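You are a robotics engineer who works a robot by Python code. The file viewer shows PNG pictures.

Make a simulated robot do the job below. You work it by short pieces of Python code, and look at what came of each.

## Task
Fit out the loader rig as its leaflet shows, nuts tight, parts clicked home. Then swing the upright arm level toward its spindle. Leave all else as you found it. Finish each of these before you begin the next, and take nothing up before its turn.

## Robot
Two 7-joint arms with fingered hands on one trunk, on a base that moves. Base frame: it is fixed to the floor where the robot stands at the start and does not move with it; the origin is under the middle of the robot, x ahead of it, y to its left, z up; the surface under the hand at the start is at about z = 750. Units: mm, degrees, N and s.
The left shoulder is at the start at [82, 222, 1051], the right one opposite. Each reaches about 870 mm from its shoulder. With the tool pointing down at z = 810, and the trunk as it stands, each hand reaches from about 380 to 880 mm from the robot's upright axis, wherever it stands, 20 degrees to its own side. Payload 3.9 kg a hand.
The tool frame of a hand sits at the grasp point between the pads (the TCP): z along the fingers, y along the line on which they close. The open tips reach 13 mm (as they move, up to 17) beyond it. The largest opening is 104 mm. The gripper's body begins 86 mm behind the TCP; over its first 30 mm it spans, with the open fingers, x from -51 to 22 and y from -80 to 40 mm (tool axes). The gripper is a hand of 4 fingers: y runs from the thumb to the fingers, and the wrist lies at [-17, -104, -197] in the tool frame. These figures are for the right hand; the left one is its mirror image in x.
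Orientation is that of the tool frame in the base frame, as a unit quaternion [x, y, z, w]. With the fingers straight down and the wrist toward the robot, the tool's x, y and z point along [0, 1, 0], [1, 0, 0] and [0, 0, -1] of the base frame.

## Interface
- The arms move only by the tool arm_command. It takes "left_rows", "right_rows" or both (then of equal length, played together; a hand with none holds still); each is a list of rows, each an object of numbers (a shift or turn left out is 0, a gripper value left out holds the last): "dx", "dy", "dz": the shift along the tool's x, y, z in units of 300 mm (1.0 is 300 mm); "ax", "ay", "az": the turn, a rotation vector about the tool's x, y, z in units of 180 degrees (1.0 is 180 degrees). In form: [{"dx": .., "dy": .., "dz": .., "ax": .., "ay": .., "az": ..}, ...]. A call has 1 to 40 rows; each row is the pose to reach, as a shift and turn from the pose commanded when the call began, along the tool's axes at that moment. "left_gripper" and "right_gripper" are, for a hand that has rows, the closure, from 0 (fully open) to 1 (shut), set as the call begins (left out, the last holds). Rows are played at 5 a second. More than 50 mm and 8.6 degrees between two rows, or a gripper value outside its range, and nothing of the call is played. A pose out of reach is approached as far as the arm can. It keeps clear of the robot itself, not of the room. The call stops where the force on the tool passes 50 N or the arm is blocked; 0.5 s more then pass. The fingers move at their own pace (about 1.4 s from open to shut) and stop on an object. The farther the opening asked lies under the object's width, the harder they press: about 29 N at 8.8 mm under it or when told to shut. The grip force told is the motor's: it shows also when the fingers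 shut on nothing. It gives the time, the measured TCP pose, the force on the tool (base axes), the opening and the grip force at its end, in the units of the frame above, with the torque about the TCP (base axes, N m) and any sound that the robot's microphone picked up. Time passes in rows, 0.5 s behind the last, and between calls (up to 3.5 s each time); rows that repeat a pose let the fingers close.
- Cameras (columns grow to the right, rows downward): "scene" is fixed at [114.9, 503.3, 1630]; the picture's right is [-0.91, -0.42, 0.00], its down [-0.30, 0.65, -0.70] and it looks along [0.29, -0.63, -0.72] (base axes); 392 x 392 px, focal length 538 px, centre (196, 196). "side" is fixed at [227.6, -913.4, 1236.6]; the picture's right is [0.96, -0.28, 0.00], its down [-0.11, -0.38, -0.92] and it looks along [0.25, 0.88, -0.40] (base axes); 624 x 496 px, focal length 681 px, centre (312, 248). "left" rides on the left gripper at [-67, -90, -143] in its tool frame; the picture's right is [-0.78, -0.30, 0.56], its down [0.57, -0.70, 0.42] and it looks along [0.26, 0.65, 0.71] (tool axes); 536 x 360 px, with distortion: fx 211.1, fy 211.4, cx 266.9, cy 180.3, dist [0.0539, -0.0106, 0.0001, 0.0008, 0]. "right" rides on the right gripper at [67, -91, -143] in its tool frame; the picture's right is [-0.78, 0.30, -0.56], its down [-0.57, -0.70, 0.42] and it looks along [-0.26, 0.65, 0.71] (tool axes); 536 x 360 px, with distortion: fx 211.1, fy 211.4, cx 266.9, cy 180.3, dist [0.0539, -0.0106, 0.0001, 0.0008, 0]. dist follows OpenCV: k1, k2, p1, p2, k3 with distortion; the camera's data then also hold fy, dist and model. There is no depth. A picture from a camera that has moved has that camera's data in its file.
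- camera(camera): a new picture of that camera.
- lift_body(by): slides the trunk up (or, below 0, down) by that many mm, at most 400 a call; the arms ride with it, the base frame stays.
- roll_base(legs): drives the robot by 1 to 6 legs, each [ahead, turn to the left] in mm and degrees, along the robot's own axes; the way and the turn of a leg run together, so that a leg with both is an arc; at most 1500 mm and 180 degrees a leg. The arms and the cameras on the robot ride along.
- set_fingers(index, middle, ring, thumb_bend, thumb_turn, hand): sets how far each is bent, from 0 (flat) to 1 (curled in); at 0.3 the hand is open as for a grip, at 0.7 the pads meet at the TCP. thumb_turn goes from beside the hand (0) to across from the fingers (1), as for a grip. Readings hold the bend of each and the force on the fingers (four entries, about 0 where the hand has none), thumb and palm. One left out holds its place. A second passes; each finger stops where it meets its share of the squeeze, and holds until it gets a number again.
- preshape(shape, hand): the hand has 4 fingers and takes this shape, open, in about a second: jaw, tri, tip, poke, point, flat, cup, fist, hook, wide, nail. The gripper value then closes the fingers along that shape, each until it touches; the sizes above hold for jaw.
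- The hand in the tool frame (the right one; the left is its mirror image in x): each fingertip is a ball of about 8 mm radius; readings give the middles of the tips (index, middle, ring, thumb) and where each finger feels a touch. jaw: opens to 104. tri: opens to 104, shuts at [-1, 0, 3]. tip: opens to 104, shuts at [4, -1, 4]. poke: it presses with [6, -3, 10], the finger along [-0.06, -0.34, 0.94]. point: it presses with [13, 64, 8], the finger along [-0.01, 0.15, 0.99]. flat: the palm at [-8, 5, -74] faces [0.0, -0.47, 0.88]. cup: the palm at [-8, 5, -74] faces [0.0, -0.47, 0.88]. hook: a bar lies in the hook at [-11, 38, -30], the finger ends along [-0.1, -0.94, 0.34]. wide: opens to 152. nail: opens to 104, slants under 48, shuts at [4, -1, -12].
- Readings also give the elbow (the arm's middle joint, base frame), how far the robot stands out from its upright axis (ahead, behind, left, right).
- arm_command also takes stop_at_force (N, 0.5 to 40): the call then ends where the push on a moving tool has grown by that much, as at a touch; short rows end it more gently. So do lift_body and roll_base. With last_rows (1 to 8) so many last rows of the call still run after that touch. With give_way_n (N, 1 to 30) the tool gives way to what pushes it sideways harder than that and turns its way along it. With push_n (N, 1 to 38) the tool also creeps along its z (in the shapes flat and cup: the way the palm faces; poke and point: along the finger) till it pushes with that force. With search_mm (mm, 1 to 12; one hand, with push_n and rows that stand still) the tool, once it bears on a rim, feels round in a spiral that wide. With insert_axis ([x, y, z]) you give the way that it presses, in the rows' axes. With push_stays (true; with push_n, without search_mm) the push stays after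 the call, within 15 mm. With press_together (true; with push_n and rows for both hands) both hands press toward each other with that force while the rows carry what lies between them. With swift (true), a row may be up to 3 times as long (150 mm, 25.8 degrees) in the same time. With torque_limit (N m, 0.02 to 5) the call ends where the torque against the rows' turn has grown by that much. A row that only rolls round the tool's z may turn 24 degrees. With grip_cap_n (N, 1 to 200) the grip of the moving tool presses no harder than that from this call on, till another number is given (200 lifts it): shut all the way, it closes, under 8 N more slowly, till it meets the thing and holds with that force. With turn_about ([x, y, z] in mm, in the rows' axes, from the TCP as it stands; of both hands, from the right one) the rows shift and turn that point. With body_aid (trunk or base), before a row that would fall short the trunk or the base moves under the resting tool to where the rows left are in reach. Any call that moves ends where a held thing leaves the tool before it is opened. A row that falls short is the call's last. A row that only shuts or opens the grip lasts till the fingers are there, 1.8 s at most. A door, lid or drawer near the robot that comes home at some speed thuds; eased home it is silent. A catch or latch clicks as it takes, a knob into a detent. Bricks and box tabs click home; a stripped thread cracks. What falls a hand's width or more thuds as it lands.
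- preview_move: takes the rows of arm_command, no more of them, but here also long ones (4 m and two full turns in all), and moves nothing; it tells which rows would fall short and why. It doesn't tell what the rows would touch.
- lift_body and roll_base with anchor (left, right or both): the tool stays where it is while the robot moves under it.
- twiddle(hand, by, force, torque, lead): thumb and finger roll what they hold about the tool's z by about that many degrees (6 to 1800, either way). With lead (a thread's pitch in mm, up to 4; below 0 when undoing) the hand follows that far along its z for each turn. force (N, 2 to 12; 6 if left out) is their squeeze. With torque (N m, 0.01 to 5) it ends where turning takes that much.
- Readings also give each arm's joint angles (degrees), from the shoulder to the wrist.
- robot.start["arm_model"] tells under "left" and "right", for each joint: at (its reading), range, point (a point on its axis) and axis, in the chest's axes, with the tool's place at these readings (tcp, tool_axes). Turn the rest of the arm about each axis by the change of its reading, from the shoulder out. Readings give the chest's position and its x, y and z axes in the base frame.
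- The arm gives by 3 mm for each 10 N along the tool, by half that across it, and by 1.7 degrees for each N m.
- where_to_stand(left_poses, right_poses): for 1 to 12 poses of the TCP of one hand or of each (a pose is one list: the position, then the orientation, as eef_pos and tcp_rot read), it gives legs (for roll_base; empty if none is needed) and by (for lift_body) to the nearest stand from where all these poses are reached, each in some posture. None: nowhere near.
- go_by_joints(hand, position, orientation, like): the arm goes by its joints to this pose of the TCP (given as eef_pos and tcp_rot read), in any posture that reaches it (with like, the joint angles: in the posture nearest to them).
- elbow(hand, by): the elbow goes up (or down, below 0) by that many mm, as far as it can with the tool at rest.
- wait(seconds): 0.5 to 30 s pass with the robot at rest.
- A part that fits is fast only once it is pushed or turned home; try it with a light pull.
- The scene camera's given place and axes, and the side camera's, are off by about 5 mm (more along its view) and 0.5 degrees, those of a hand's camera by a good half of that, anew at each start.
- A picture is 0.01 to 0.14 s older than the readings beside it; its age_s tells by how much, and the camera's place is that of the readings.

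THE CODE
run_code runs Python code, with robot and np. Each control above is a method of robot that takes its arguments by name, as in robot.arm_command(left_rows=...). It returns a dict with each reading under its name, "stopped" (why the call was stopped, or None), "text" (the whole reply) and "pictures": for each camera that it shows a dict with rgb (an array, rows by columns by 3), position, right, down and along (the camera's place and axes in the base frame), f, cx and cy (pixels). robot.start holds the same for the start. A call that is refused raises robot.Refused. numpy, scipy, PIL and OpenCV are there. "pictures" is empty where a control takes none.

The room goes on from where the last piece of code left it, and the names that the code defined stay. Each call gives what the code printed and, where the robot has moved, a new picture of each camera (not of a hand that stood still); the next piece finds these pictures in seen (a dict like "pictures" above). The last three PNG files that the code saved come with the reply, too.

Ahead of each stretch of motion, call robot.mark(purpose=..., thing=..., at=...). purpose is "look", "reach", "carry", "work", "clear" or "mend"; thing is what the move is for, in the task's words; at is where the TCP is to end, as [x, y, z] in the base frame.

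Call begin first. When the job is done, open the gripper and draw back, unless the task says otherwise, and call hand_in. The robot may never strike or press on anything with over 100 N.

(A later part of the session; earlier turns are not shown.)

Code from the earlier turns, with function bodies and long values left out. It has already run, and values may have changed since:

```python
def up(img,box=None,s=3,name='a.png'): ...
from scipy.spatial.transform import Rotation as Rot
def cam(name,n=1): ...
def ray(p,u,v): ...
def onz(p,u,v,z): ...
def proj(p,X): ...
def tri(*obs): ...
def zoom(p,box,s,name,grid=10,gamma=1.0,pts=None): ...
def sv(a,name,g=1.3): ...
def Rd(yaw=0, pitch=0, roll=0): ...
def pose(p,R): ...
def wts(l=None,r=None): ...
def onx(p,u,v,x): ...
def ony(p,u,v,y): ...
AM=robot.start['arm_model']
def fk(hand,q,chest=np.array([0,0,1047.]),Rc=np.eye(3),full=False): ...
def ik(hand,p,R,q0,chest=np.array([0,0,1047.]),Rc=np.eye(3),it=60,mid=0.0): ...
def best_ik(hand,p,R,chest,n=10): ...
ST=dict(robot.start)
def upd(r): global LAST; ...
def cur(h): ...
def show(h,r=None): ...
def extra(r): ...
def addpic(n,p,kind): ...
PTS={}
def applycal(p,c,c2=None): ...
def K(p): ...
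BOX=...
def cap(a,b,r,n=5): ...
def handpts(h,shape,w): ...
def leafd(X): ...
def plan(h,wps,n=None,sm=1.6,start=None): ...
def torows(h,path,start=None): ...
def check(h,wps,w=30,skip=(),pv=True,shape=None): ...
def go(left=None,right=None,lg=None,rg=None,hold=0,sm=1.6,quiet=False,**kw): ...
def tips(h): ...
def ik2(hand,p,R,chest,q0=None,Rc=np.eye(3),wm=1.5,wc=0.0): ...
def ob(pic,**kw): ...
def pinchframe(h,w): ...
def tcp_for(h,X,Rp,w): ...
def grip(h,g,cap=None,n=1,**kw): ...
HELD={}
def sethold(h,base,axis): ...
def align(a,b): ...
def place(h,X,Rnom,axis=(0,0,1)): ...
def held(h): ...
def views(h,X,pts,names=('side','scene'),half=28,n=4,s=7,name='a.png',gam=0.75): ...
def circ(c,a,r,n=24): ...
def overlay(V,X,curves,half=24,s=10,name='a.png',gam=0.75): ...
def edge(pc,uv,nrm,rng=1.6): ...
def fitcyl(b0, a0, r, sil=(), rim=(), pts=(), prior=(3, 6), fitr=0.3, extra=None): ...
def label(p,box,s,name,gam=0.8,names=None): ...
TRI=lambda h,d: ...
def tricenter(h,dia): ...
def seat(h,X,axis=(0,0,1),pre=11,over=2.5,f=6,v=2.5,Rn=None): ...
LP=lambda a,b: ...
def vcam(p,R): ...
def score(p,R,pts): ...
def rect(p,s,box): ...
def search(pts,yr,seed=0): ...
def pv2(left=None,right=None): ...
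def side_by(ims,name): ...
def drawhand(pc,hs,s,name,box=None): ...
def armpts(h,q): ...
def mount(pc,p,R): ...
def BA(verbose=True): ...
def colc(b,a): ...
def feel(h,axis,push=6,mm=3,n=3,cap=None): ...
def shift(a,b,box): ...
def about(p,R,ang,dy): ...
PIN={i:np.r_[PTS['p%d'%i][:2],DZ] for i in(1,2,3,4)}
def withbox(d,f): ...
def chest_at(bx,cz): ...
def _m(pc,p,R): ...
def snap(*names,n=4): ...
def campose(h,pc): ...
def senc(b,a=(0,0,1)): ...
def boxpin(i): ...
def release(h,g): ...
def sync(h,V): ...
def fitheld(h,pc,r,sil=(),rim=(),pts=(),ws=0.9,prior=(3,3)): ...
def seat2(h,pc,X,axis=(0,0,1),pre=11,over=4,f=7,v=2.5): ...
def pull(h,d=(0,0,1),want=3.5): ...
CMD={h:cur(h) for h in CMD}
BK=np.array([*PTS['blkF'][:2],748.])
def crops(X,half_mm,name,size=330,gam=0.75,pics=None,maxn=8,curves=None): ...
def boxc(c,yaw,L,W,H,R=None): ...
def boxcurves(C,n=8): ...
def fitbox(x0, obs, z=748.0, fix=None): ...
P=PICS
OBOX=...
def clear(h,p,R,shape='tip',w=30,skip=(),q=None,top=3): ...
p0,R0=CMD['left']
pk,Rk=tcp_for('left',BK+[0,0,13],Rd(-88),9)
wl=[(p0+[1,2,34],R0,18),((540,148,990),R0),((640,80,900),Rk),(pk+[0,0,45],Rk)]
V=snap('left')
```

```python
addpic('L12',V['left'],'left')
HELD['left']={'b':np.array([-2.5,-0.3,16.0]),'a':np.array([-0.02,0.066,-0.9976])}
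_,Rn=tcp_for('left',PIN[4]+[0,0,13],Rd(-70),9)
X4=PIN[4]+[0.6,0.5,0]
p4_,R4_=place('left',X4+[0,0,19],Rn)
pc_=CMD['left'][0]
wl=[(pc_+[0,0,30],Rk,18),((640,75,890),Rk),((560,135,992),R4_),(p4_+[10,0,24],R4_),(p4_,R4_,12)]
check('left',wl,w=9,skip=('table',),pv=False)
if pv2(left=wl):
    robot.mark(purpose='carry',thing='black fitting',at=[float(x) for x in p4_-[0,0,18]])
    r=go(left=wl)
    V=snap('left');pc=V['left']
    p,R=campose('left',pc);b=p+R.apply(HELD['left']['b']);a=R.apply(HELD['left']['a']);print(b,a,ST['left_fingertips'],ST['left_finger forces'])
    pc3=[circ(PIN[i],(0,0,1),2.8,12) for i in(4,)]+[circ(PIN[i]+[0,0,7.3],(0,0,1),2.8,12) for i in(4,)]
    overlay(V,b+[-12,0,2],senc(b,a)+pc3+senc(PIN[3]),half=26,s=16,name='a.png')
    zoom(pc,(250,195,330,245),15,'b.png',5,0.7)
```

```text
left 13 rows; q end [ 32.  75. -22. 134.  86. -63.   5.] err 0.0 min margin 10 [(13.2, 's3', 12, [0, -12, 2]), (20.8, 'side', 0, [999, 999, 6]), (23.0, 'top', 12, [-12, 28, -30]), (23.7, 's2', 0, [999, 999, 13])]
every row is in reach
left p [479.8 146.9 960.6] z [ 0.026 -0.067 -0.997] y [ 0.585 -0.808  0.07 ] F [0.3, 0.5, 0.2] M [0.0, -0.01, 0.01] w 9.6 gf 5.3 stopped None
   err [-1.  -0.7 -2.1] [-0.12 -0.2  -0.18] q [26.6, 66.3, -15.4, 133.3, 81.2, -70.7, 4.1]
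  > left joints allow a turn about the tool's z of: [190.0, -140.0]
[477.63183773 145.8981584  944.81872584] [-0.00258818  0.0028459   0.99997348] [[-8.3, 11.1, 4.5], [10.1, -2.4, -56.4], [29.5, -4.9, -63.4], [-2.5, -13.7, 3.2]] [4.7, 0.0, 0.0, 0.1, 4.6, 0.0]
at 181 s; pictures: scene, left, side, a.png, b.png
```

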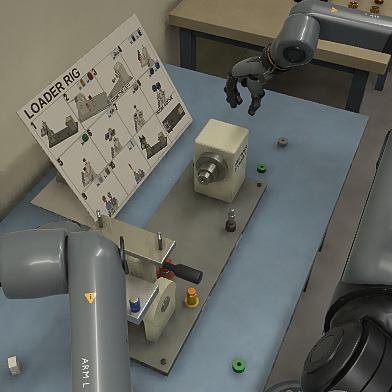

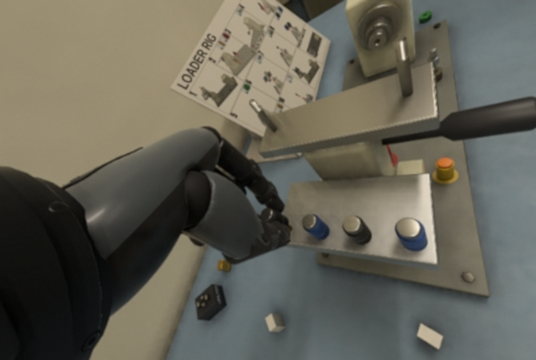

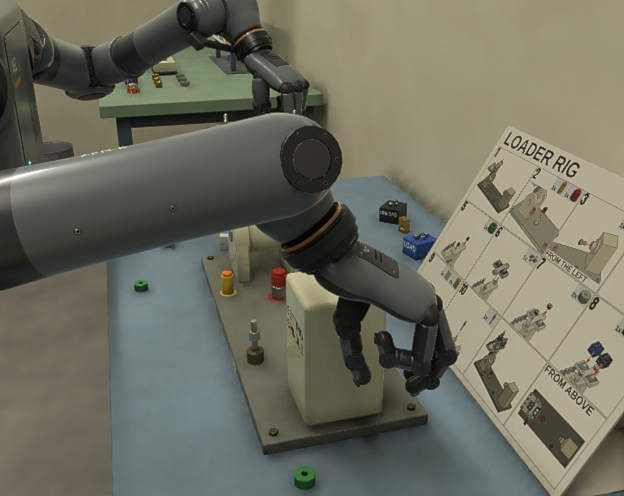

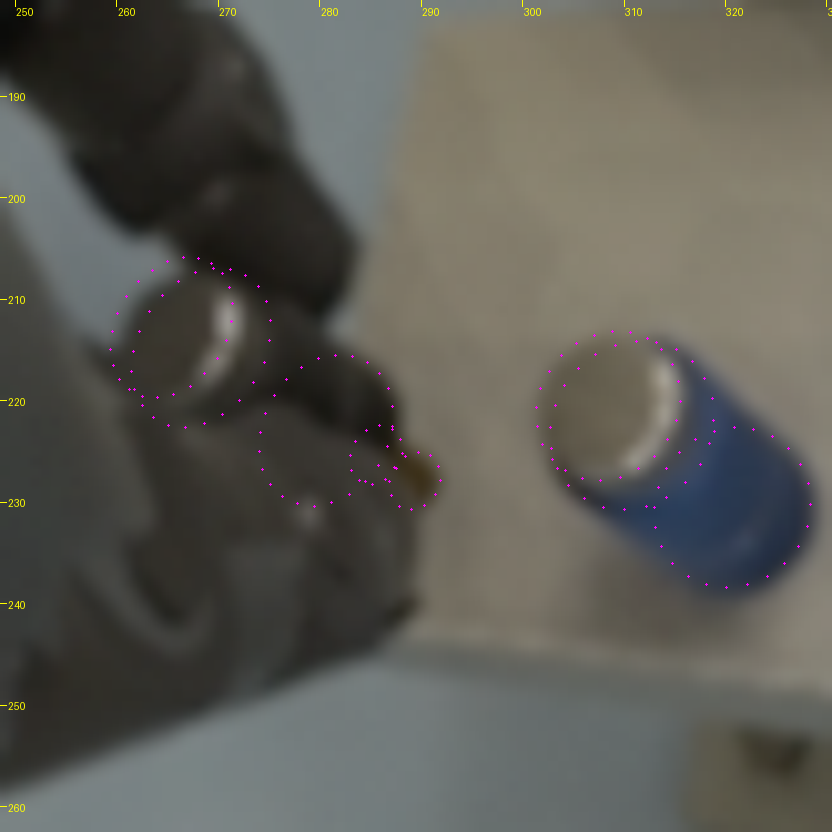

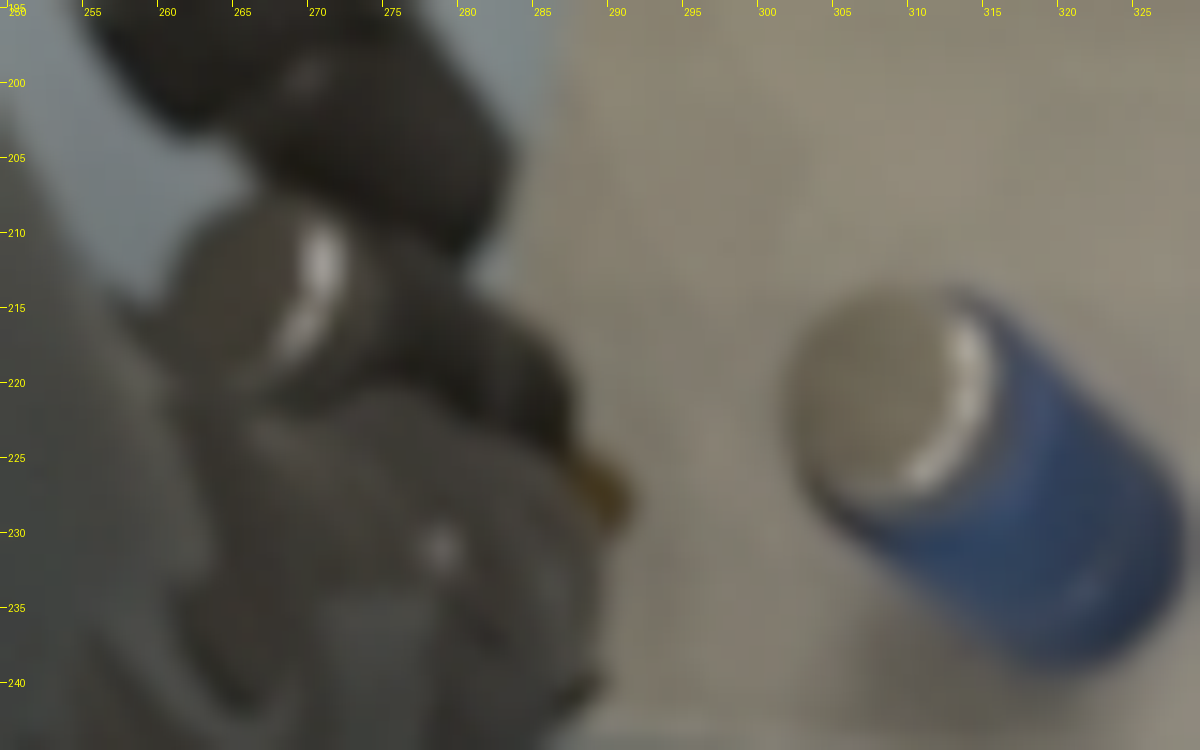

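```python
E=[edge(pc,uv,n) for uv,n in[((280.5,214),(0.5,-0.85)),((284.5,216.3),(0.6,-0.8)),((260.7,213),(-1,-0.3)),((263.5,208.6),(-0.6,-0.8)),((288,221.5),(1,0))]];print(np.round(E,1))
b,a=fitheld('left',pc,7,sil=[E[0],E[1]],rim=[(E[2],24.3,6.1),(E[3],24.3,6.1),(E[4],0,7)],pts=[((266.1,214.6),24.3)],prior=(3,6))
overlay({'left':pc},b+[0,0,8],senc(b,a),half=16,s=20,name='a.png')
```

```text
[[280.8 213.5]
 [284.7 216.1]
 [260.7 213. ]
 [263.6 208.8]
 [288.  221.5]]
base [476.6 146.2 945.1] axis [-0.022  0.055  0.998] r 7.01 sd [0.6 0.4 0.7 1.2 1.5 0.1] res [ 0.2 -0.2 -0.   0.3 -0.1  0.1 -0.5 -1.1  2.1 -0.1  0.5]
{'b': array([-3.21069975, -1.13409272, 15.6387428 ]), 'a': array([-0.00483721,  0.01231424, -0.99991248])}
at 181 s; pictures: a.png
```

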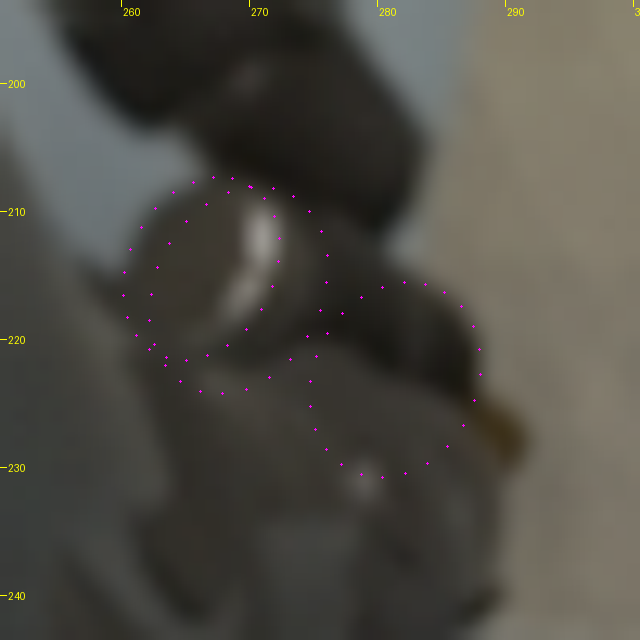

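```python
X=PIN[4]+[0.1,0.2,0]
robot.mark(purpose='work',thing='black fitting',at=[482,146,945])
r=seat2('left',pc,X)
if 'snap' in r['text']: f=pull('left',want=3)
```

```text
shift [  2.2  -2.  -17.4] turn [3.2 1.3 0. ]
  > left joints allow a turn about the tool's z of: [190.0, -140.0]
  > heard: snap
left p [481.4 145.9 941.2] z [ 0.003 -0.016 -1.   ] y [ 0.589 -0.808  0.015] F [-0.8, 1.3, 6.4] M [0.0, 0.08, 0.01] w 11.7 gf 12.1 stopped None
held-target [-0.2 -0.4 -2.2] [0.    0.003 1.   ] [[-7.9, 9.6, 3.3], [10.1, -2.4, -56.4], [29.5, -4.9, -63.4], [0.3, -14.2, 2.7]]
  > left joints allow a turn about the tool's z of: [190.0, -140.0]
PULL mm 6.6 moved [ 0.6 -0.5  3.1] F [-2.6, -0.5, -5.4]
at 185 s; pictures: scene, left, side
```

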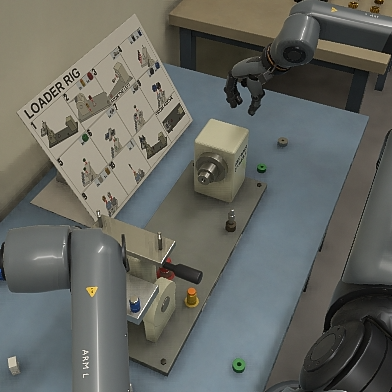

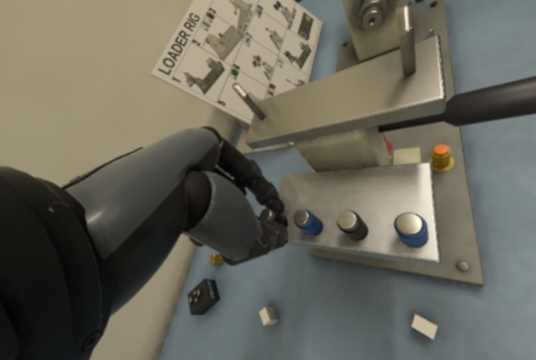

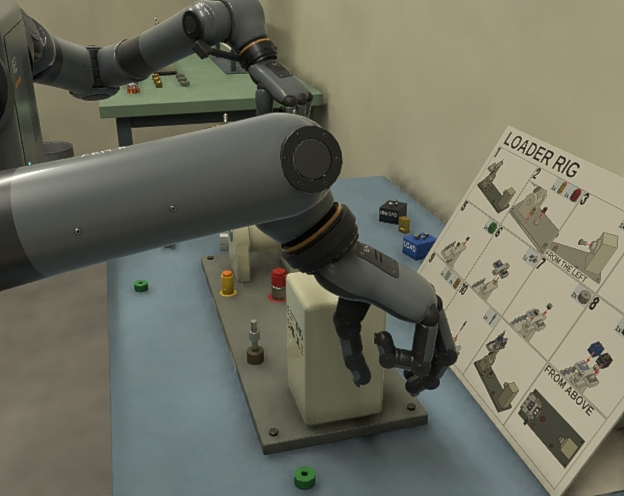

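```python
boxpin(4)
print(crops(np.array([340,384,758.]),90,'a.png',size=440,maxn=12))
print(crops(np.array([232.7,78.4,755.]),25,'b.png',size=300,maxn=12))
print(crops(np.array([289,241,755.]),25,'c.png',size=300,maxn=12))
```

```text
5
5
6
at 185 s; pictures: a.png, b.png, c.png
```

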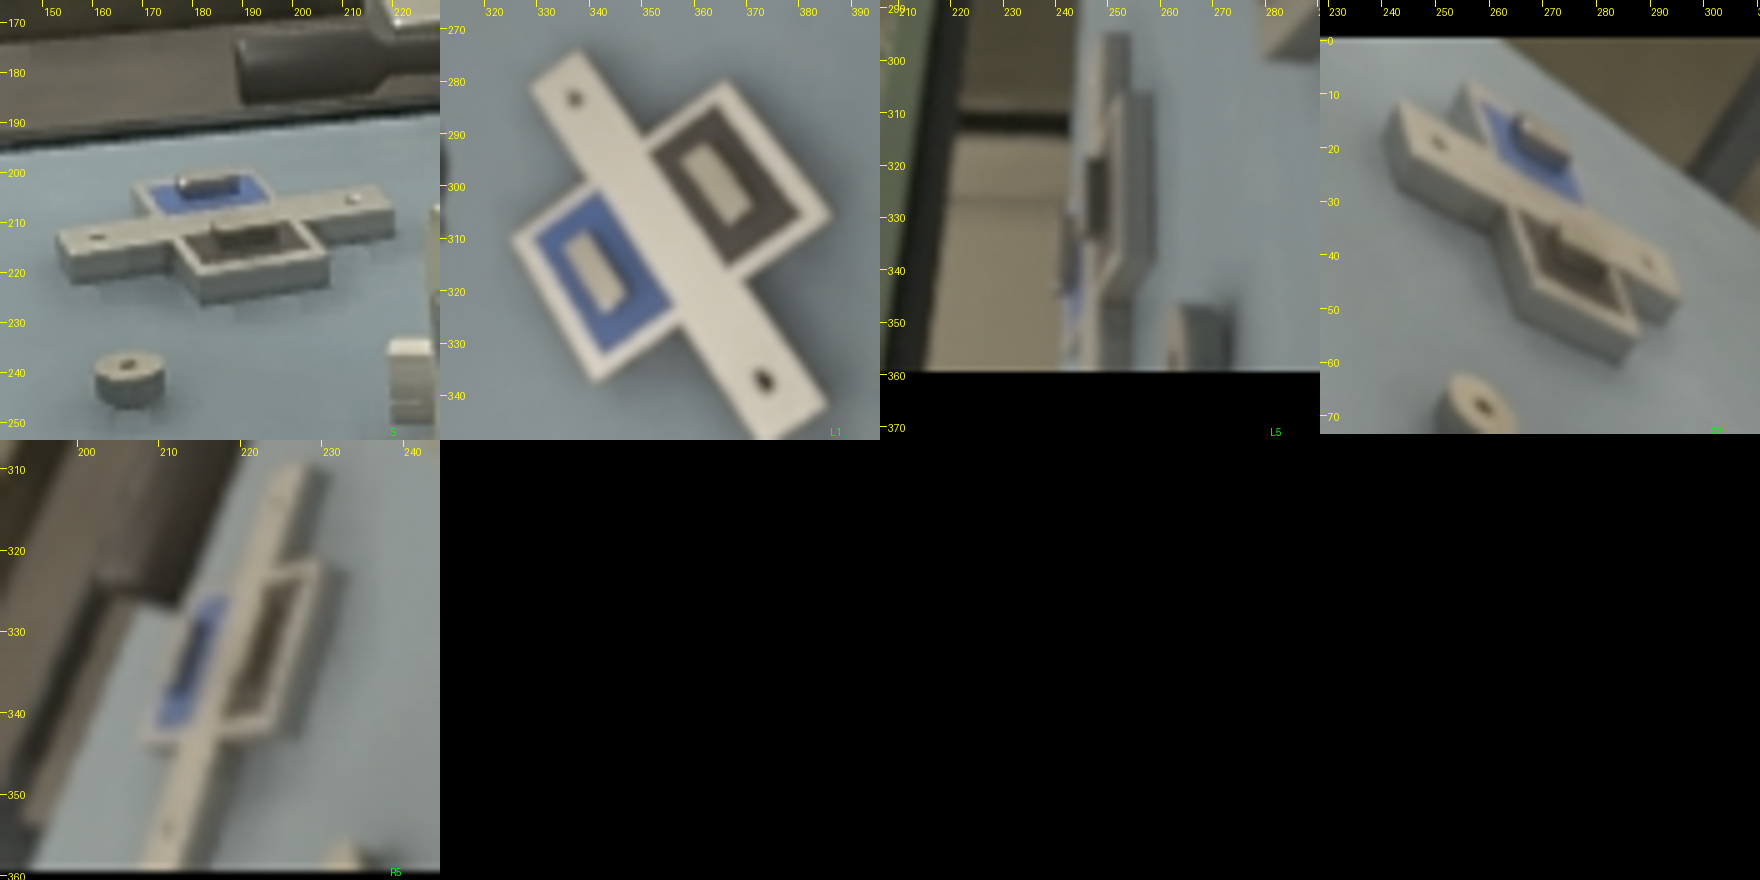

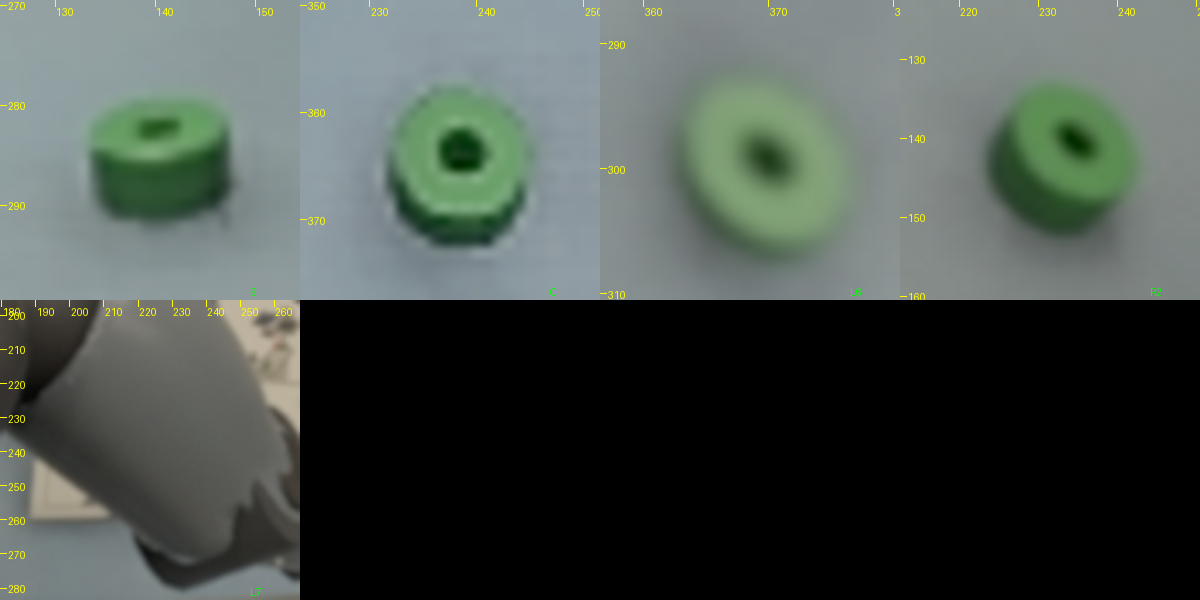

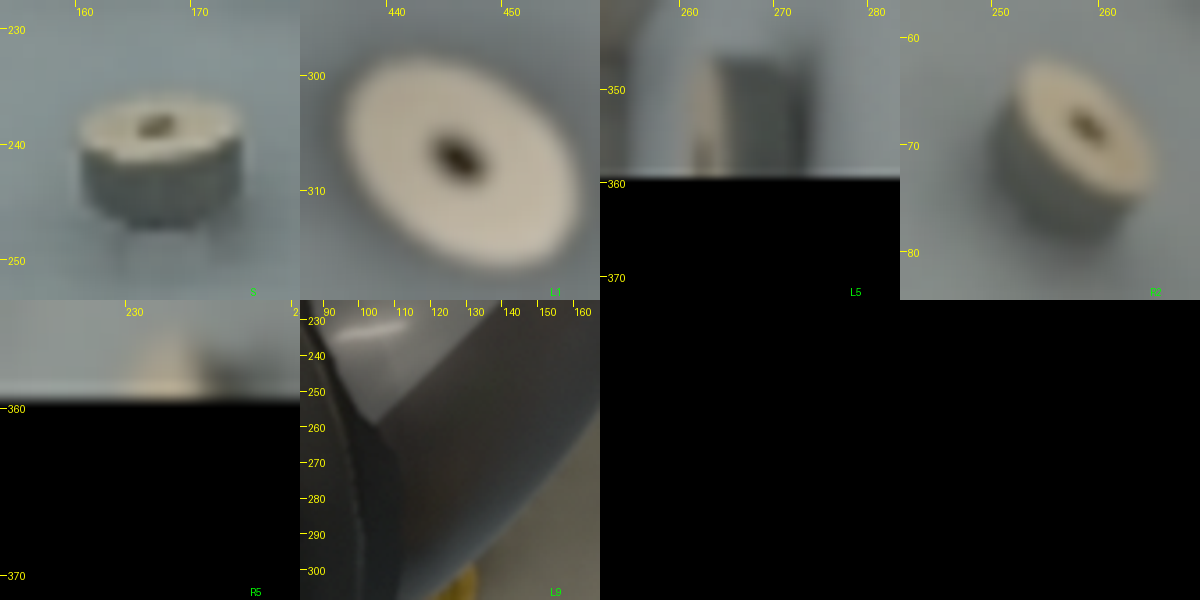

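```python
k=K(P['L1'])
cs=[(337.5,273.5),(328.3,281),(366,279.5),(386.5,305.5),(369.5,319),(385.8,342),(341.3,337.7),(324.7,310),(339.3,299),(349.7,291),(357.7,326),(337.2,283.3),(373.4,337.3)]
Xs=np.array([onz(k,u,v,761.5) for u,v in cs]);c0=(PTS['xhF']+PTS['xhN'])/2;d=PTS['xhF']-PTS['xhN'];yawP=np.degrees(np.arctan2(d[1],d[0]));print(c0,yawP,np.linalg.norm(d))
print(Rot.from_euler('z',-yawP,degrees=True).apply(Xs-c0).round(1))
print(AM['left']['range'],AM['right']['range'])
print(ST['left_joint angles'],ST['right_joint angles'],ST['chest position'])
def best(h,X,yaws,ch,q0=None):
    o=[]
    for yw in yaws:
        q,e,m=ik2(h,X,Rd(yw),ch,q0)
        o.append((round(m) if e<1 else -round(e),yw))
    return o
qL=np.array(ST['left_joint angles']);qR=np.array(ST['right_joint angles'])
for bx in(-100,-150):
  for cz in(1114,1200,1280):
    ch=np.array([bx,0,cz]);print('== base',bx,cz)
    print(' green1',best('left',(233,78,760),(-90,-60,-30,0),ch,qL),' R',best('right',(233,78,760),(90,60,30),ch,qR))
    print(' nut1',best('left',(289,241,760),(-60,-30,0),ch,qL),' plate',best('left',(340,384,760),(-82,),ch,qL),' plate put',best('left',(430,66,1005),(-90,),ch,qL),best('left',(430,66,1045),(-90,),ch,qL))
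    print(' L studN',best('left',(378,66,1040),(-90,-60,-30,0),ch,qL),' L studF',best('left',(482,66,1040),(-90,-60,-30,0),ch,qL))
    print(' R studN',best('right',(378,66,1040),(90,60,30,0),ch,qR),' R studF',best('right',(482,66,1040),(90,60,30,0),ch,qR))
    print(' green2',best('right',(367,-402,760),(30,0,-30,-60),ch,qR),' nut2',best('right',(353,-511,760),(30,0,-30,-60),ch,qR))
```

```text
[340.16771458 384.92662785 761.55887185] 8.397375700727094 104.64694475190385
[[ 67.3 -13.5  -0.1]
 [ 66.7  14.4  -0.1]
 [ 26.1 -56.4  -0.1]
 [-26.4 -56.3  -0.1]
 [-28.3 -13.6  -0.1]
 [-66.7 -13.8  -0.1]
 [-26.6  56.   -0.1]
 [ 26.7  57.2  -0.1]
 [ 26.6  15.7  -0.1]
 [ 27.  -13.3  -0.1]
 [-26.7  14.1  -0.1]
 [ 52.3  -0.   -0.1]
 [-52.5   0.5  -0.1]]
[[-66.0, 170.0], [-23.0, 147.0], [-147.0, 147.0], [2.0, 144.0], [-164.0, 164.0], [-115.0, 115.0], [-172.0, 172.0]] [[-66.0, 170.0], [-23.0, 147.0], [-147.0, 147.0], [2.0, 144.0], [-164.0, 164.0], [-115.0, 115.0], [-172.0, 172.0]]
[29.1, 65.5, -20.0, 132.2, 78.7, -72.4, 5.0] [-33.7, 77.4, 34.3, 115.9, -115.3, 63.1, -147.2] [-8.5, 0.9, 1115.1]
== base -100 1114
 green1 [(3, -90), (0, -60), (0, -30), (3, 0)]  R [(-136, 90), (-130, 60), (-141, 30)]
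 nut1 [(8, -60), (3, -30), (2, 0)]  plate [(34, -82)]  plate put [(27, -90)] [(24, -90)]
 L studN [(26, -90), (14, -60), (7, -30), (6, 0)]  L studF [(23, -90), (33, -60), (29, -30), (15, 0)]
 R studN [(-90, 90), (-54, 60), (-56, 30), (-82, 0)]  R studF [(-124, 90), (-104, 60), (-96, 30), (-114, 0)]
 green2 [(5, 30), (6, 0), (21, -30), (10, -60)]  nut2 [(-4, 30), (-22, 0), (33, -30), (19, -60)]
== base -100 1200
 green1 [(14, -90), (11, -60), (13, -30), (17, 0)]  R [(-190, 90), (-187, 60), (0, 30)]
 nut1 [(18, -60), (15, -30), (16, 0)]  plate [(41, -82)]  plate put [(33, -90)] [(30, -90)]
 L studN [(23, -90), (11, -60), (5, -30), (6, 0)]  L studF [(29, -90), (35, -60), (27, -30), (19, 0)]
 R studN [(-81, 90), (0, 60), (21, 30), (-96, 0)]  R studF [(-112, 90), (-31, 60), (14, 30), (13, 0)]
 green2 [(0, 30), (3, 0), (10, -30), (0, -60)]  nut2 [(0, 30), (-18, 0), (26, -30), (7, -60)]
== base -100 1280
 green1 [(27, -90), (25, -60), (28, -30), (32, 0)]  R [(-249, 90), (0, 60), (0, 30)]
 nut1 [(31, -60), (29, -30), (31, 0)]  plate [(45, -82)]  plate put [(37, -90)] [(36, -90)]
 L studN [(24, -90), (13, -60), (8, -30), (10, 0)]  L studF [(35, -90), (36, -60), (29, -30), (25, 0)]
 R studN [(-68, 90), (0, 60), (19, 30), (5, 0)]  R studF [(-100, 90), (-28, 60), (12, 30), (6, 0)]
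 green2 [(0, 30), (0, 0), (1, -30), (0, -60)]  nut2 [(0, 30), (16, 0), (19, -30), (0, -60)]
== base -150 1114
 green1 [(11, -90), (5, -60), (4, -30), (8, 0)]  R [(-146, 90), (0, 60), (-146, 30)]
 nut1 [(16, -60), (10, -30), (9, 0)]  plate [(34, -82)]  plate put [(25, -90)] [(22, -90)]
 L studN [(24, -90), (25, -60), (17, -30), (11, 0)]  L studF [(21, -90), (33, -60), (32, -30), (19, 0)]
 R studN [(-107, 90), (-77, 60), (-73, 30), (-95, 0)]  R studF [(-139, 90), (-132, 60), (-120, 30), (-136, 0)]
 green2 [(-16, 30), (1, 0), (20, -30), (8, -60)]  nut2 [(-24, 30), (-23, 0), (29, -30), (16, -60)]
== base -150 1200
 green1 [(22, -90), (17, -60), (18, -30), (21, 0)]  R [(-199, 90), (-195, 60), (0, 30)]
 nut1 [(26, -60), (22, -30), (22, 0)]  plate [(39, -82)]  plate put [(31, -90)] [(29, -90)]
 L studN [(31, -90), (22, -60), (15, -30), (14, 0)]  L studF [(27, -90), (40, -60), (38, -30), (24, 0)]
 R studN [(-96, 90), (-13, 60), (21, 30), (10, 0)]  R studF [(-126, 90), (-48, 60), (7, 30), (12, 0)]
 green2 [(0, 30), (0, 0), (10, -30), (0, -60)]  nut2 [(0, 30), (-21, 0), (25, -30), (6, -60)]
== base -150 1280
 green1 [(35, -90), (31, -60), (32, -30), (36, 0)]  R [(-257, 90), (0, 60), (0, 30)]
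 nut1 [(39, -60), (35, -30), (36, 0)]  plate [(42, -82)]  plate put [(37, -90)] [(34, -90)]
 L studN [(35, -90), (24, -60), (18, -30), (19, 0)]  L studF [(33, -90), (46, -60), (41, -30), (30, 0)]
 R studN [(-83, 90), (-10, 60), (19, 30), (7, 0)]  R studF [(-115, 90), (-45, 60), (6, 30), (6, 0)]
 green2 [(0, 30), (0, 0), (2, -30), (0, -60)]  nut2 [(0, 30), (-24, 0), (20, -30), (0, -60)]
at 185 s; pictures: none, as the robot has not moved
```

```python
print(AM['left']['at'],AM['right']['at'])
def track(h,wps,ch,q,start):
    out=[];s=start
    for w in wps:
        mm=99;ee=0
        for p,R in plan(h,[w],start=s,sm=0.3):
            q,e,m=ik2(h,p,R,ch,q);mm=min(mm,m);ee=max(ee,e)
        s=(np.array(w[0],float),w[1]);out.append((round(mm),round(ee),q.round().astype(int).tolist()))
    return out,q
pR0,RR0=cur('right');ch0=np.array(ST['chest position'])
for bx in(-100,-140):
  for cz in(1114,1170,1230):
    ch=np.array([bx,0,cz]);print('== base',bx,cz)
    st=(pR0+ch-ch0,RR0)
    o,_=track('right',[((367,-402,760),Rd(-25)),((400,-300,1020),Rd(0)),((378,66,1040),Rd(35)),((378,66,990),Rd(35)),((482,66,1040),Rd(30)),((482,66,990),Rd(30)),((400,-300,1020),Rd(0)),((353,-511,760),Rd(-35))],ch,qR,st)
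    for n,x in zip(['green2','mid','sN hi','sN lo','sF hi','sF lo','mid','nut2'],o):print('  ',n,x)
```

```text
[36.82, 66.49, 11.72, 127.14, 73.05, -113.56, 40.63] [82.9, 63.36, -40.23, 91.39, -107.9, 95.78, -139.12]
== base -100 1114
   green2 (28, 0, [-11, 82, -6, 113, -136, 54, -120])
   mid (22, 0, [-6, 112, 15, 113, -84, 56, -150])
   sN hi (0, 54, [-66, 147, 87, 110, -82, 42, -145])
   sN lo (0, 61, [-66, 147, 81, 113, -86, 36, -141])
   sF hi (0, 96, [-66, 147, 80, 101, -79, 33, -151])
   sF lo (0, 104, [-66, 147, 75, 104, -82, 27, -148])
   mid (0, 77, [-27, 112, 36, 111, -85, 57, -150])
   nut2 (26, 0, [-23, 92, 0, 101, -126, 43, -119])
== base -100 1170
   green2 (21, 0, [-7, 77, -16, 108, -143, 51, -119])
   mid (26, 0, [15, 104, -10, 117, -96, 56, -145])
   sN hi (22, 0, [85, 49, -64, 108, -108, 69, -135])
   sN lo (35, 0, [87, 50, -73, 109, -111, 62, -131])
   sF hi (29, 0, [94, 45, -76, 86, -100, 60, -143])
   sF lo (30, 0, [93, 44, -82, 87, -102, 54, -140])
   mid (24, 0, [83, 109, -82, 120, -95, 50, -144])
   nut2 (24, 0, [44, 99, -83, 100, -136, 31, -95])
== base -100 1230
   green2 (13, 0, [-3, 70, -23, 101, -151, 47, -117])
   mid (18, 0, [20, 101, -23, 118, -104, 51, -141])
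   sN hi (21, 0, [80, 48, -68, 109, -115, 65, -132])
   sN lo (35, 0, [82, 47, -77, 109, -119, 58, -128])
   sF hi (32, 0, [90, 43, -80, 87, -105, 55, -140])
   sF lo (34, 0, [89, 41, -86, 86, -108, 49, -137])
   mid (24, 0, [79, 106, -87, 120, -104, 44, -138])
   nut2 (19, 0, [37, 90, -80, 92, -145, 30, -88])
== base -140 1114
   green2 (29, 0, [1, 79, -15, 106, -135, 56, -124])
   mid (21, 0, [38, 93, -21, 108, -97, 70, -151])
   sN hi (23, 0, [92, 49, -65, 98, -99, 69, -144])
   sN lo (30, 0, [92, 50, -72, 100, -101, 63, -140])
   sF hi (18, 0, [98, 42, -74, 74, -93, 63, -154])
   sF lo (20, 0, [96, 41, -78, 76, -95, 57, -151])
   mid (22, 0, [87, 103, -78, 110, -89, 58, -150])
   nut2 (26, 0, [53, 101, -84, 97, -122, 34, -109])
== base -140 1170
   green2 (22, 0, [4, 74, -22, 101, -142, 52, -122])
   mid (24, 0, [35, 94, -27, 110, -101, 62, -148])
   sN hi (26, 0, [87, 48, -67, 100, -105, 65, -141])
   sN lo (33, 0, [88, 48, -75, 101, -108, 58, -137])
   sF hi (21, 0, [94, 41, -77, 76, -97, 58, -151])
   sF lo (22, 0, [92, 40, -82, 77, -99, 52, -148])
   mid (26, 0, [84, 102, -83, 112, -95, 51, -146])
   nut2 (30, 0, [48, 94, -84, 92, -130, 32, -101])
== base -140 1230
   green2 (16, 0, [8, 69, -31, 94, -148, 46, -118])
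   mid (21, 0, [36, 94, -37, 111, -106, 54, -144])
   sN hi (29, 0, [84, 47, -72, 101, -111, 60, -138])
   sN lo (36, 0, [85, 46, -80, 100, -114, 53, -134])
   sF hi (24, 0, [91, 40, -81, 77, -100, 52, -148])
   sF lo (25, 0, [89, 38, -86, 76, -102, 46, -145])
   mid (31, 0, [81, 99, -88, 112, -102, 44, -140])
   nut2 (26, 0, [43, 85, -83, 84, -138, 29, -95])
at 185 s; pictures: none, as the robot has not moved
```

```python
robot.mark(purpose='clear',thing='black fitting',at=[490,175,1000])
release('left',0.72)
p0,R0=CMD['left']
wl=[(p0+[1,1,32],R0,18),((492,172,998),R0)]
check('left',wl,w=29,skip=('table',),pv=False)
if pv2(left=wl):
    r=go(left=wl)
    V=snap('left','scene');addpic('L13',V['left'],'left')
    overlay(V,np.array([430,145,940.]),sum([senc(PIN[i]) for i in(1,2,3,4)],[]),half=45,s=7,name='a.png')
    robot.mark(purpose='reach',thing='green spacers',at=[233,78,762])
    r=upd(robot.lift_body(by=110));extra(r)
    r=upd(robot.roll_base(legs=[[-120,0]]));extra(r)
    for h in('left','right'):CMD[h]=cur(h);show(h)
    print(ST['chest position'],ST['chest axes'],ST['robot x, y, heading'])
```

```text
left p [481.  144.9 943.9] z [ 0.001 -0.016 -1.   ] y [ 0.588 -0.809  0.014] F [-0.4, -0.7, 0.8] M [-0.01, 0.02, -0.02] w 30.5 gf 0.0 stopped None
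   tips [[-8.8, 22.7, 3.7], [11.6, -2.2, -46.2], [29.9, -6.6, -54.2], [-0.4, -22.7, 3.5]] ff [0.0, 0.1, 0.1, 0.1, 0.1, 0.1]
  > left joints allow a turn about the tool's z of: [190.0, -140.0]
left 5 rows; q end [ 35.  73. -17. 129.  91. -72.   2.] err 0.0 min margin 11 [(3.1, 's4', 0, [0, -22, 2]), (7.5, 'top', 0, [-13, 38, -42]), (7.6, 'side', 0, [-7, 22, 4]), (10.9, 's3', 1, [0, -22, 2])]
every row is in reach
left p [ 494.   171.3 1000.9] z [-0.001 -0.017 -1.   ] y [ 0.588 -0.809  0.013] F [0.1, 0.5, 0.8] M [0.02, 0.02, 0.04] w 30.6 gf 0.0 stopped None
   err [ 2.  -0.7  2.9] [-0.04  0.11 -0.  ] q [33.6, 67.8, -13.2, 128.2, 88.2, -77.9, 2.4]
  > left joints allow a turn about the tool's z of: [180.0, -190.0]
left p [ 374.5  170.1 1110. ] z [ 0.007 -0.015 -1.   ] y [ 0.588 -0.809  0.016] F [0.3, 0.0, -0.2] M [0.03, 0.01, 0.01] w 30.6 gf 0.0 stopped None
right p [ 316.4 -439.6 1000.1] z [ 0.     0.003 -1.   ] y [ 0.942 -0.334 -0.   ] F [-0.3, 0.5, 0.9] M [-0.01, 0.02, -0.03] w 28.4 gf 0.1 stopped None
[-128.4, -0.6, 1226.9] [[1.0, 0.004, -0.0009], [-0.004, 1.0, 0.0001], [0.0009, -0.0001, 1.0]] [-130.6, -0.8, 0.1]
at 192 s; pictures: scene, right, left, side, a.png
```

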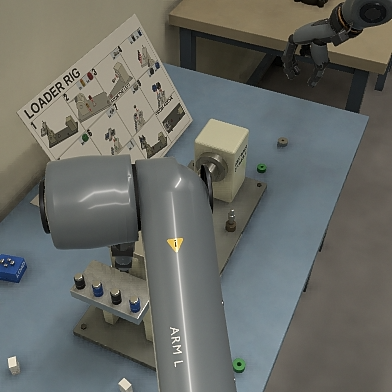

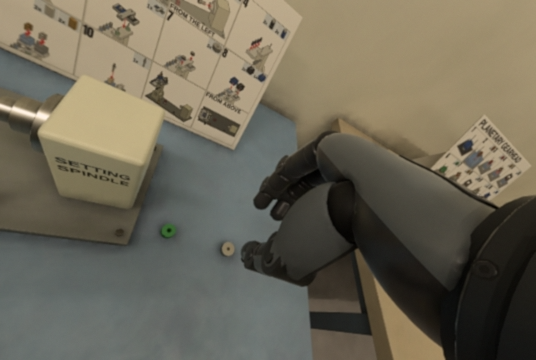

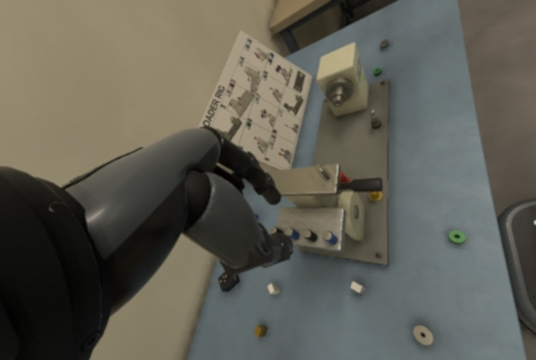

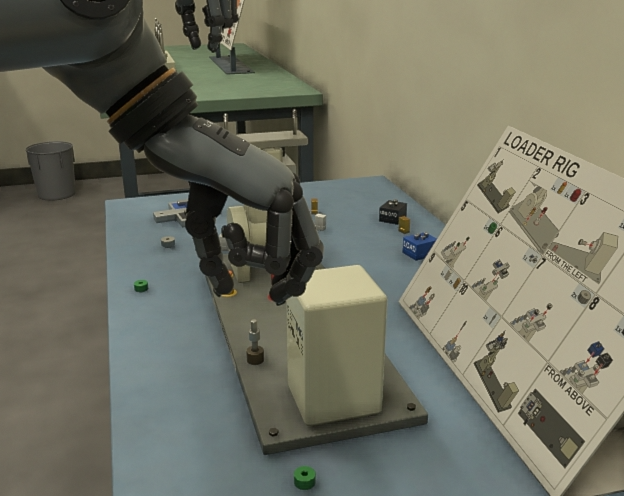

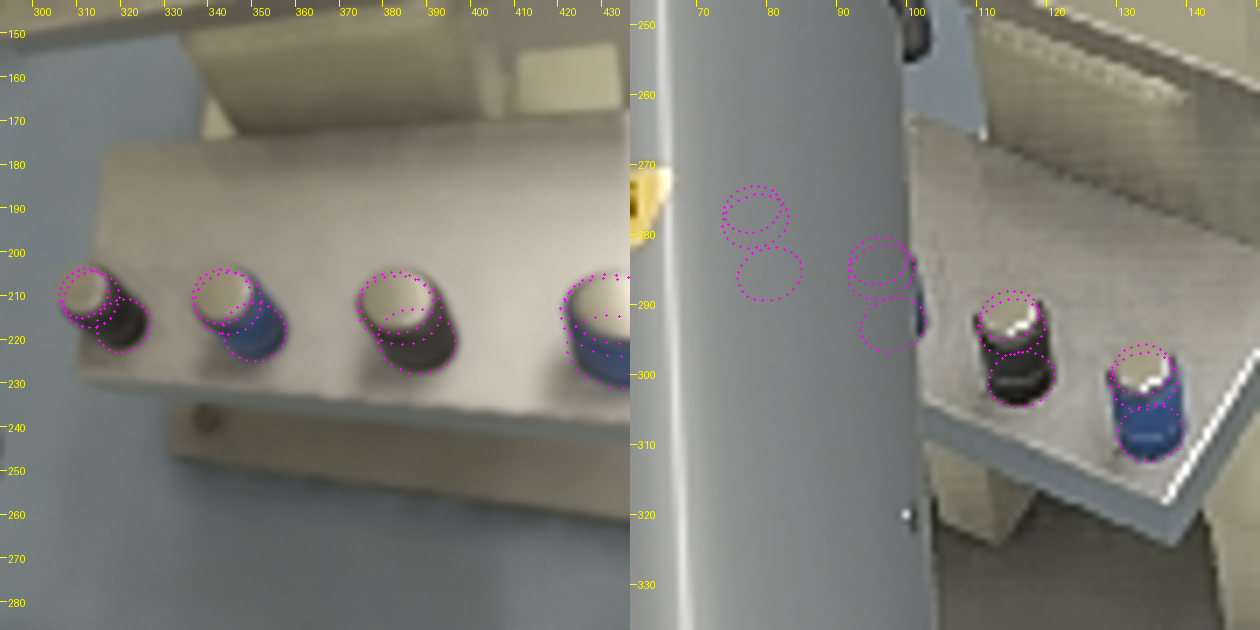

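```python
V=snap('left','right','side','scene');addpic('L14',V['left'],'left');addpic('R8',V['right'],'right')
def ringc(b,a=(0,0,1),r=11.5,H=12,rh=4):
    a=np.array(a,float);b=np.array(b,float);return [circ(b,a,r),circ(b+H*a,a,r),circ(b+H*a,a,rh,12)]
G1=np.array([232.7,78.3,748.]);G2=np.array([367.2,-402.3,748.]);N1=np.array([289,241,748.]);N2=np.array([353,-511,748.])
crops(G1+[0,0,6],22,'a.png',pics={k:V[k] for k in('left','side','scene')},curves=ringc(G1))
crops(G2+[0,0,6],22,'b.png',pics={k:V[k] for k in('right','side','scene','left')},curves=ringc(G2))
crops(N2+[0,0,6],22,'c.png',pics={'r':V['right'],'s':V['scene'],'R4':P['R4'],'R3':P['R3']},curves=ringc(N2,r=13,H=13.7,rh=3))
```

```text
at 192 s; pictures: a.png, b.png, c.png
```

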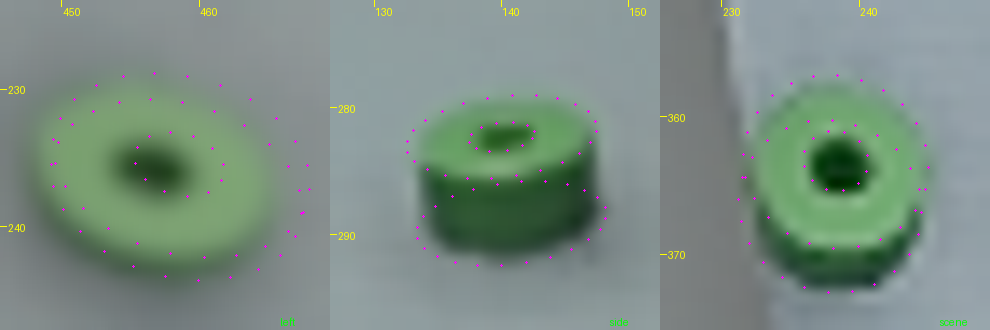

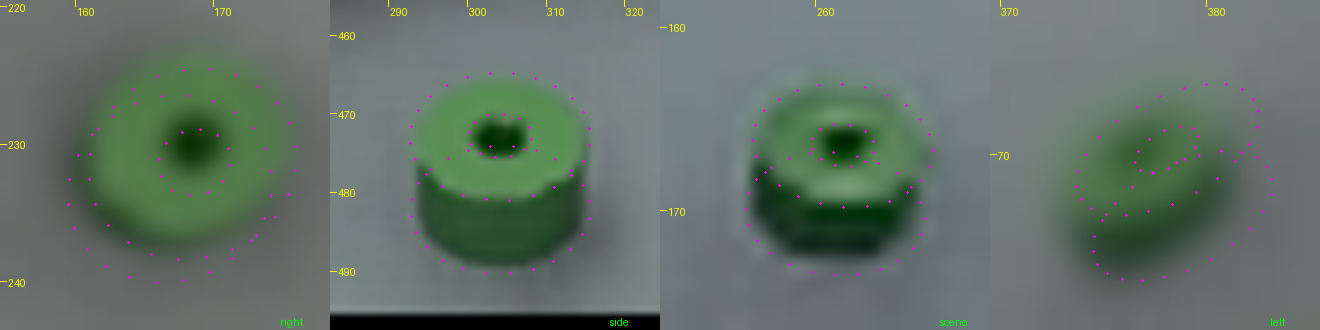

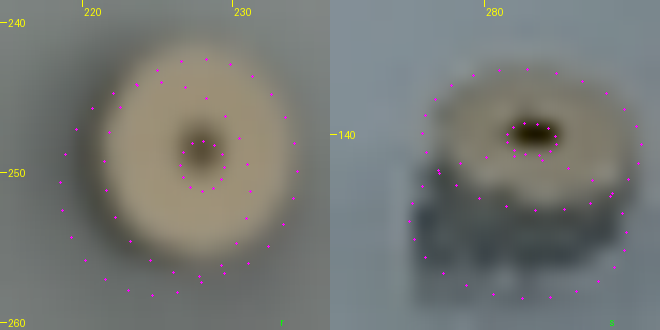

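```python
del BOX['green1']
pl,Rl=tcp_for('left',G1+[0,0,9.5],Rd(-65),19)
pr,Rr=tcp_for('right',G2+[0,0,9.5],Rd(-30),19)
print(pl,pr,Rr.apply([0,1,0]),Rr.apply([0,0,1]))
wl=[((280,150,1060),Rl),((240,95,900),Rl),(pl+[0,0,28],Rl)]
wr=[((345,-425,900),Rr),(pr+[0,0,28],Rr)]
check('left',wl+[(pl,Rl)],w=34,skip=('table',),pv=False)
check('right',wr+[(pr,Rr)],w=34,skip=('table',),pv=False,shape='tip')
pv2(left=wl+[(pl,Rl)],right=wr+[(pr,Rr)])
```

```text
[236.44412135  80.08608325 761.15167334] [ 365.09439166 -405.87420643  761.15167334] [ 0.73845423 -0.6730642   0.04086482] [ 0.03622654 -0.0209154  -0.99912471]
left 12 rows; q end [-21.  17. -30. 124.  22. -62. -27.] err 0.0 min margin 0 [(30.3, 'handle', 7, [38, 31, -38]), (51.7, 'plate', 11, [38, 31, -38]), (58.3, 'top', 5, [38, 31, -38]), (71.1, 'side', 7, [38, 31, -38])]
right 8 rows; q end [  12.   72.  -38.  100. -156.   59.  -92.] err 0.0 min margin 8 [(22.8, 'plate', 7, [0, -28, -10]), (27.2, 'head', 7, [67, -91, -143]), (49.6, 'flange', 7, [67, -91, -143]), (225.0, 'nose', 0, [7, 25, 4])]
left hand would fall short: row 3, 4, 5, 6, 7 (row 3: joint 4 at its end (1 is at the shoulder); short by 8.0 mm and 0.0 degrees; another posture of the arm reaches the last pose; with body_aid the robot looks for a place from which the rows are in reach)
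at 192 s; pictures: scene, side
```

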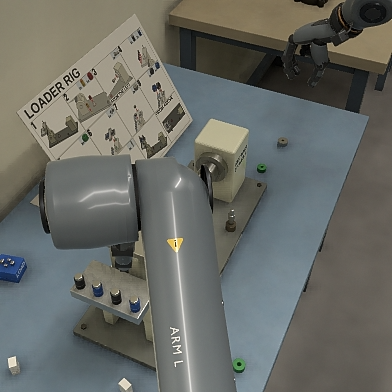

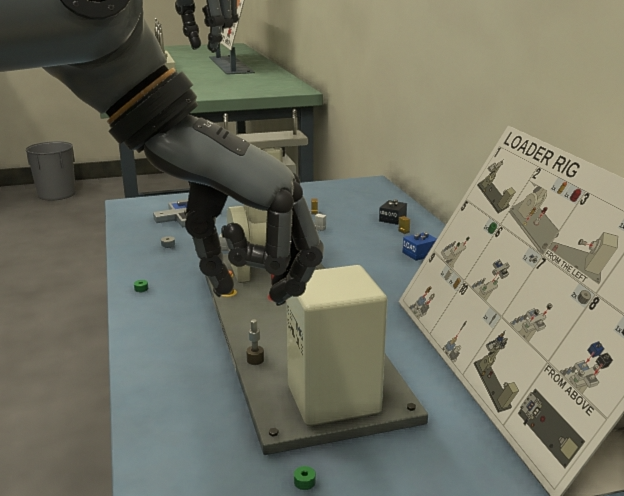

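```python
for name,wl in {'a':[((320,200,1040),Rd(-75)),((285,190,900),Rd(-80)),((245,105,815),Rl),(pl+[0,0,28],Rl)],
                'b':[((315,170,1050),Rd(-85)),((280,140,900),Rd(-90)),((245,90,815),Rl),(pl+[0,0,28],Rl)],
                'c':[((330,230,1030),Rd(-70)),((300,215,880),Rd(-70)),((245,100,810),Rl),(pl+[0,0,28],Rl)]}.items():
    print(name);check('left',wl+[(pl,Rl)],w=34,skip=('table',),pv=False);pv2(left=wl+[(pl,Rl)])
```

```text
a
left 13 rows; q end [ -9.  42. -44. 125.  23. -48.  -2.] err 0.0 min margin 9 [(34.2, 'side', 6, [38, 31, -38]), (38.7, 's1', 6, [38, 31, -38]), (43.1, 'handle', 10, [30, 12, -95]), (51.7, 'plate', 12, [38, 31, -38])]
every row is in reach
b
left 16 rows; q end [ -8.  44. -46. 125.  23. -47.   0.] err 0.0 min margin 9 [(28.0, 'handle', 10, [38, 29, -50]), (36.3, 'top', 7, [38, 31, -38]), (41.2, 's1', 7, [38, 8, -22]), (41.9, 'side', 7, [38, 8, -22])]
every row is in reach
c
left 13 rows; q end [ -9.  41. -44. 125.  23. -48.  -2.] err 0.0 min margin 10 [(31.1, 'side', 7, [38, 31, -38]), (41.7, 's1', 7, [38, 29, -50]), (42.7, 'handle', 10, [30, 12, -95]), (51.7, 'plate', 12, [38, 31, -38])]
every row is in reach
at 192 s; pictures: scene, side
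```

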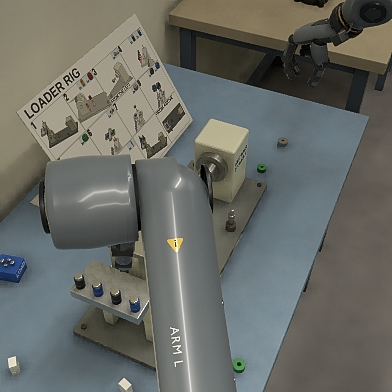

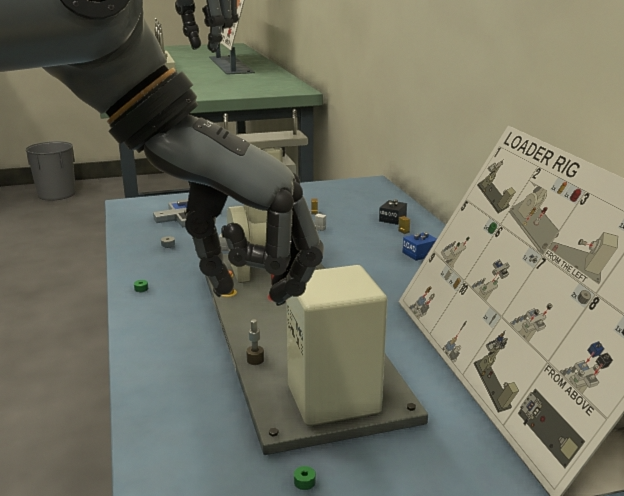

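```python
wl=[((320,200,1040),Rd(-75)),((285,190,900),Rd(-80)),((245,105,815),Rl),(pl+[0,0,24],Rl,25)]
pr,Rr=tcp_for('right',G2+[0,0,9.5],Rd(-15),19)
wr=[((345,-425,900),Rr),(pr+[0,0,24],Rr,30)]
check('right',wr+[(pr,Rr)],w=34,skip=('table',),pv=False,shape='tip')
if pv2(left=wl+[(pl,Rl)],right=wr+[(pr,Rr)]):
    robot.mark(purpose='reach',thing='green spacers',at=[float(x) for x in pl])
    r=upd(robot.preshape(shape='tip',hand='right'));extra(r);print(ST['right_fingertips'])
    r=go(left=wl,right=wr,lg=0.67,rg=0.67,grip_cap_n=8)
    V=snap('left','right','side')
    print(ST['left_fingertips'],ST['right_fingertips'])
    ringc=lambda b,a=(0,0,1),r=10.8,H=11.6,rh=3.5:[circ(np.array(b,float),a,r),circ(np.array(b,float)+H*np.array(a,float),a,r),circ(np.array(b,float)+H*np.array(a,float),a,rh,12)]
    overlay({'left':V['left']},G1+[0,0,6],ringc(G1),half=18,s=18,name='a.png')
    overlay({'right':V['right']},G2+[0,0,6],ringc(G2),half=18,s=18,name='b.png')
```

```text
right 9 rows; q end [   5.   73.  -32.   99. -153.   46. -109.] err 0.0 min margin 11 [(29.2, 'plate', 8, [0, -28, -10]), (43.9, 'head', 8, [0, -8, -112]), (79.1, 'flange', 8, [67, -91, -143]), (223.3, 'nose', 0, [7, 25, 4])]
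every row is in reach
[[12.0, 57.6, 3.2], [-11.3, -4.2, -41.6], [-30.0, -7.8, -54.1], [0.5, -58.5, 1.1]]
left p [233.9  81.2 785.2] z [ 0.016 -0.035 -0.999] y [ 0.604 -0.796  0.037] F [-0.2, 0.6, -1.2] M [-0.02, 0.0, -0.03] w 35.2 gf 0.1 stopped None
   err [-2.5  1.1  0. ] [ 0.19  0.1  -0.14] q [-10.2, 41.7, -42.0, 129.8, 24.2, -52.8, -2.5]
right p [ 366.2 -406.2  784.7] z [ 0.041 -0.01  -0.999] y [ 0.889 -0.456  0.041] F [-0.2, 0.0, 0.1] M [-0.02, 0.0, -0.02] w 34.1 gf 0.1 stopped None
   err [ 0.1  0.1 -0.5] [ 0.04 -0.05  0.17] q [-6.2, 62.0, -11.1, 101.3, -152.3, 52.3, -125.6]
  > left joints allow a turn about the tool's z of: [280.0, -70.0]
  > right joints allow a turn about the tool's z of: [350.0, -30.0]
[[-9.1, 24.1, 4.4], [11.2, -4.3, -45.5], [29.9, -6.6, -54.2], [0.6, -26.4, 3.2]] [[8.2, 23.3, 3.7], [-10.9, -2.5, -46.7], [-30.0, -7.8, -54.1], [0.4, -27.4, 3.8]]
at 196 s; pictures: scene, right, left, side, a.png, b.png
```

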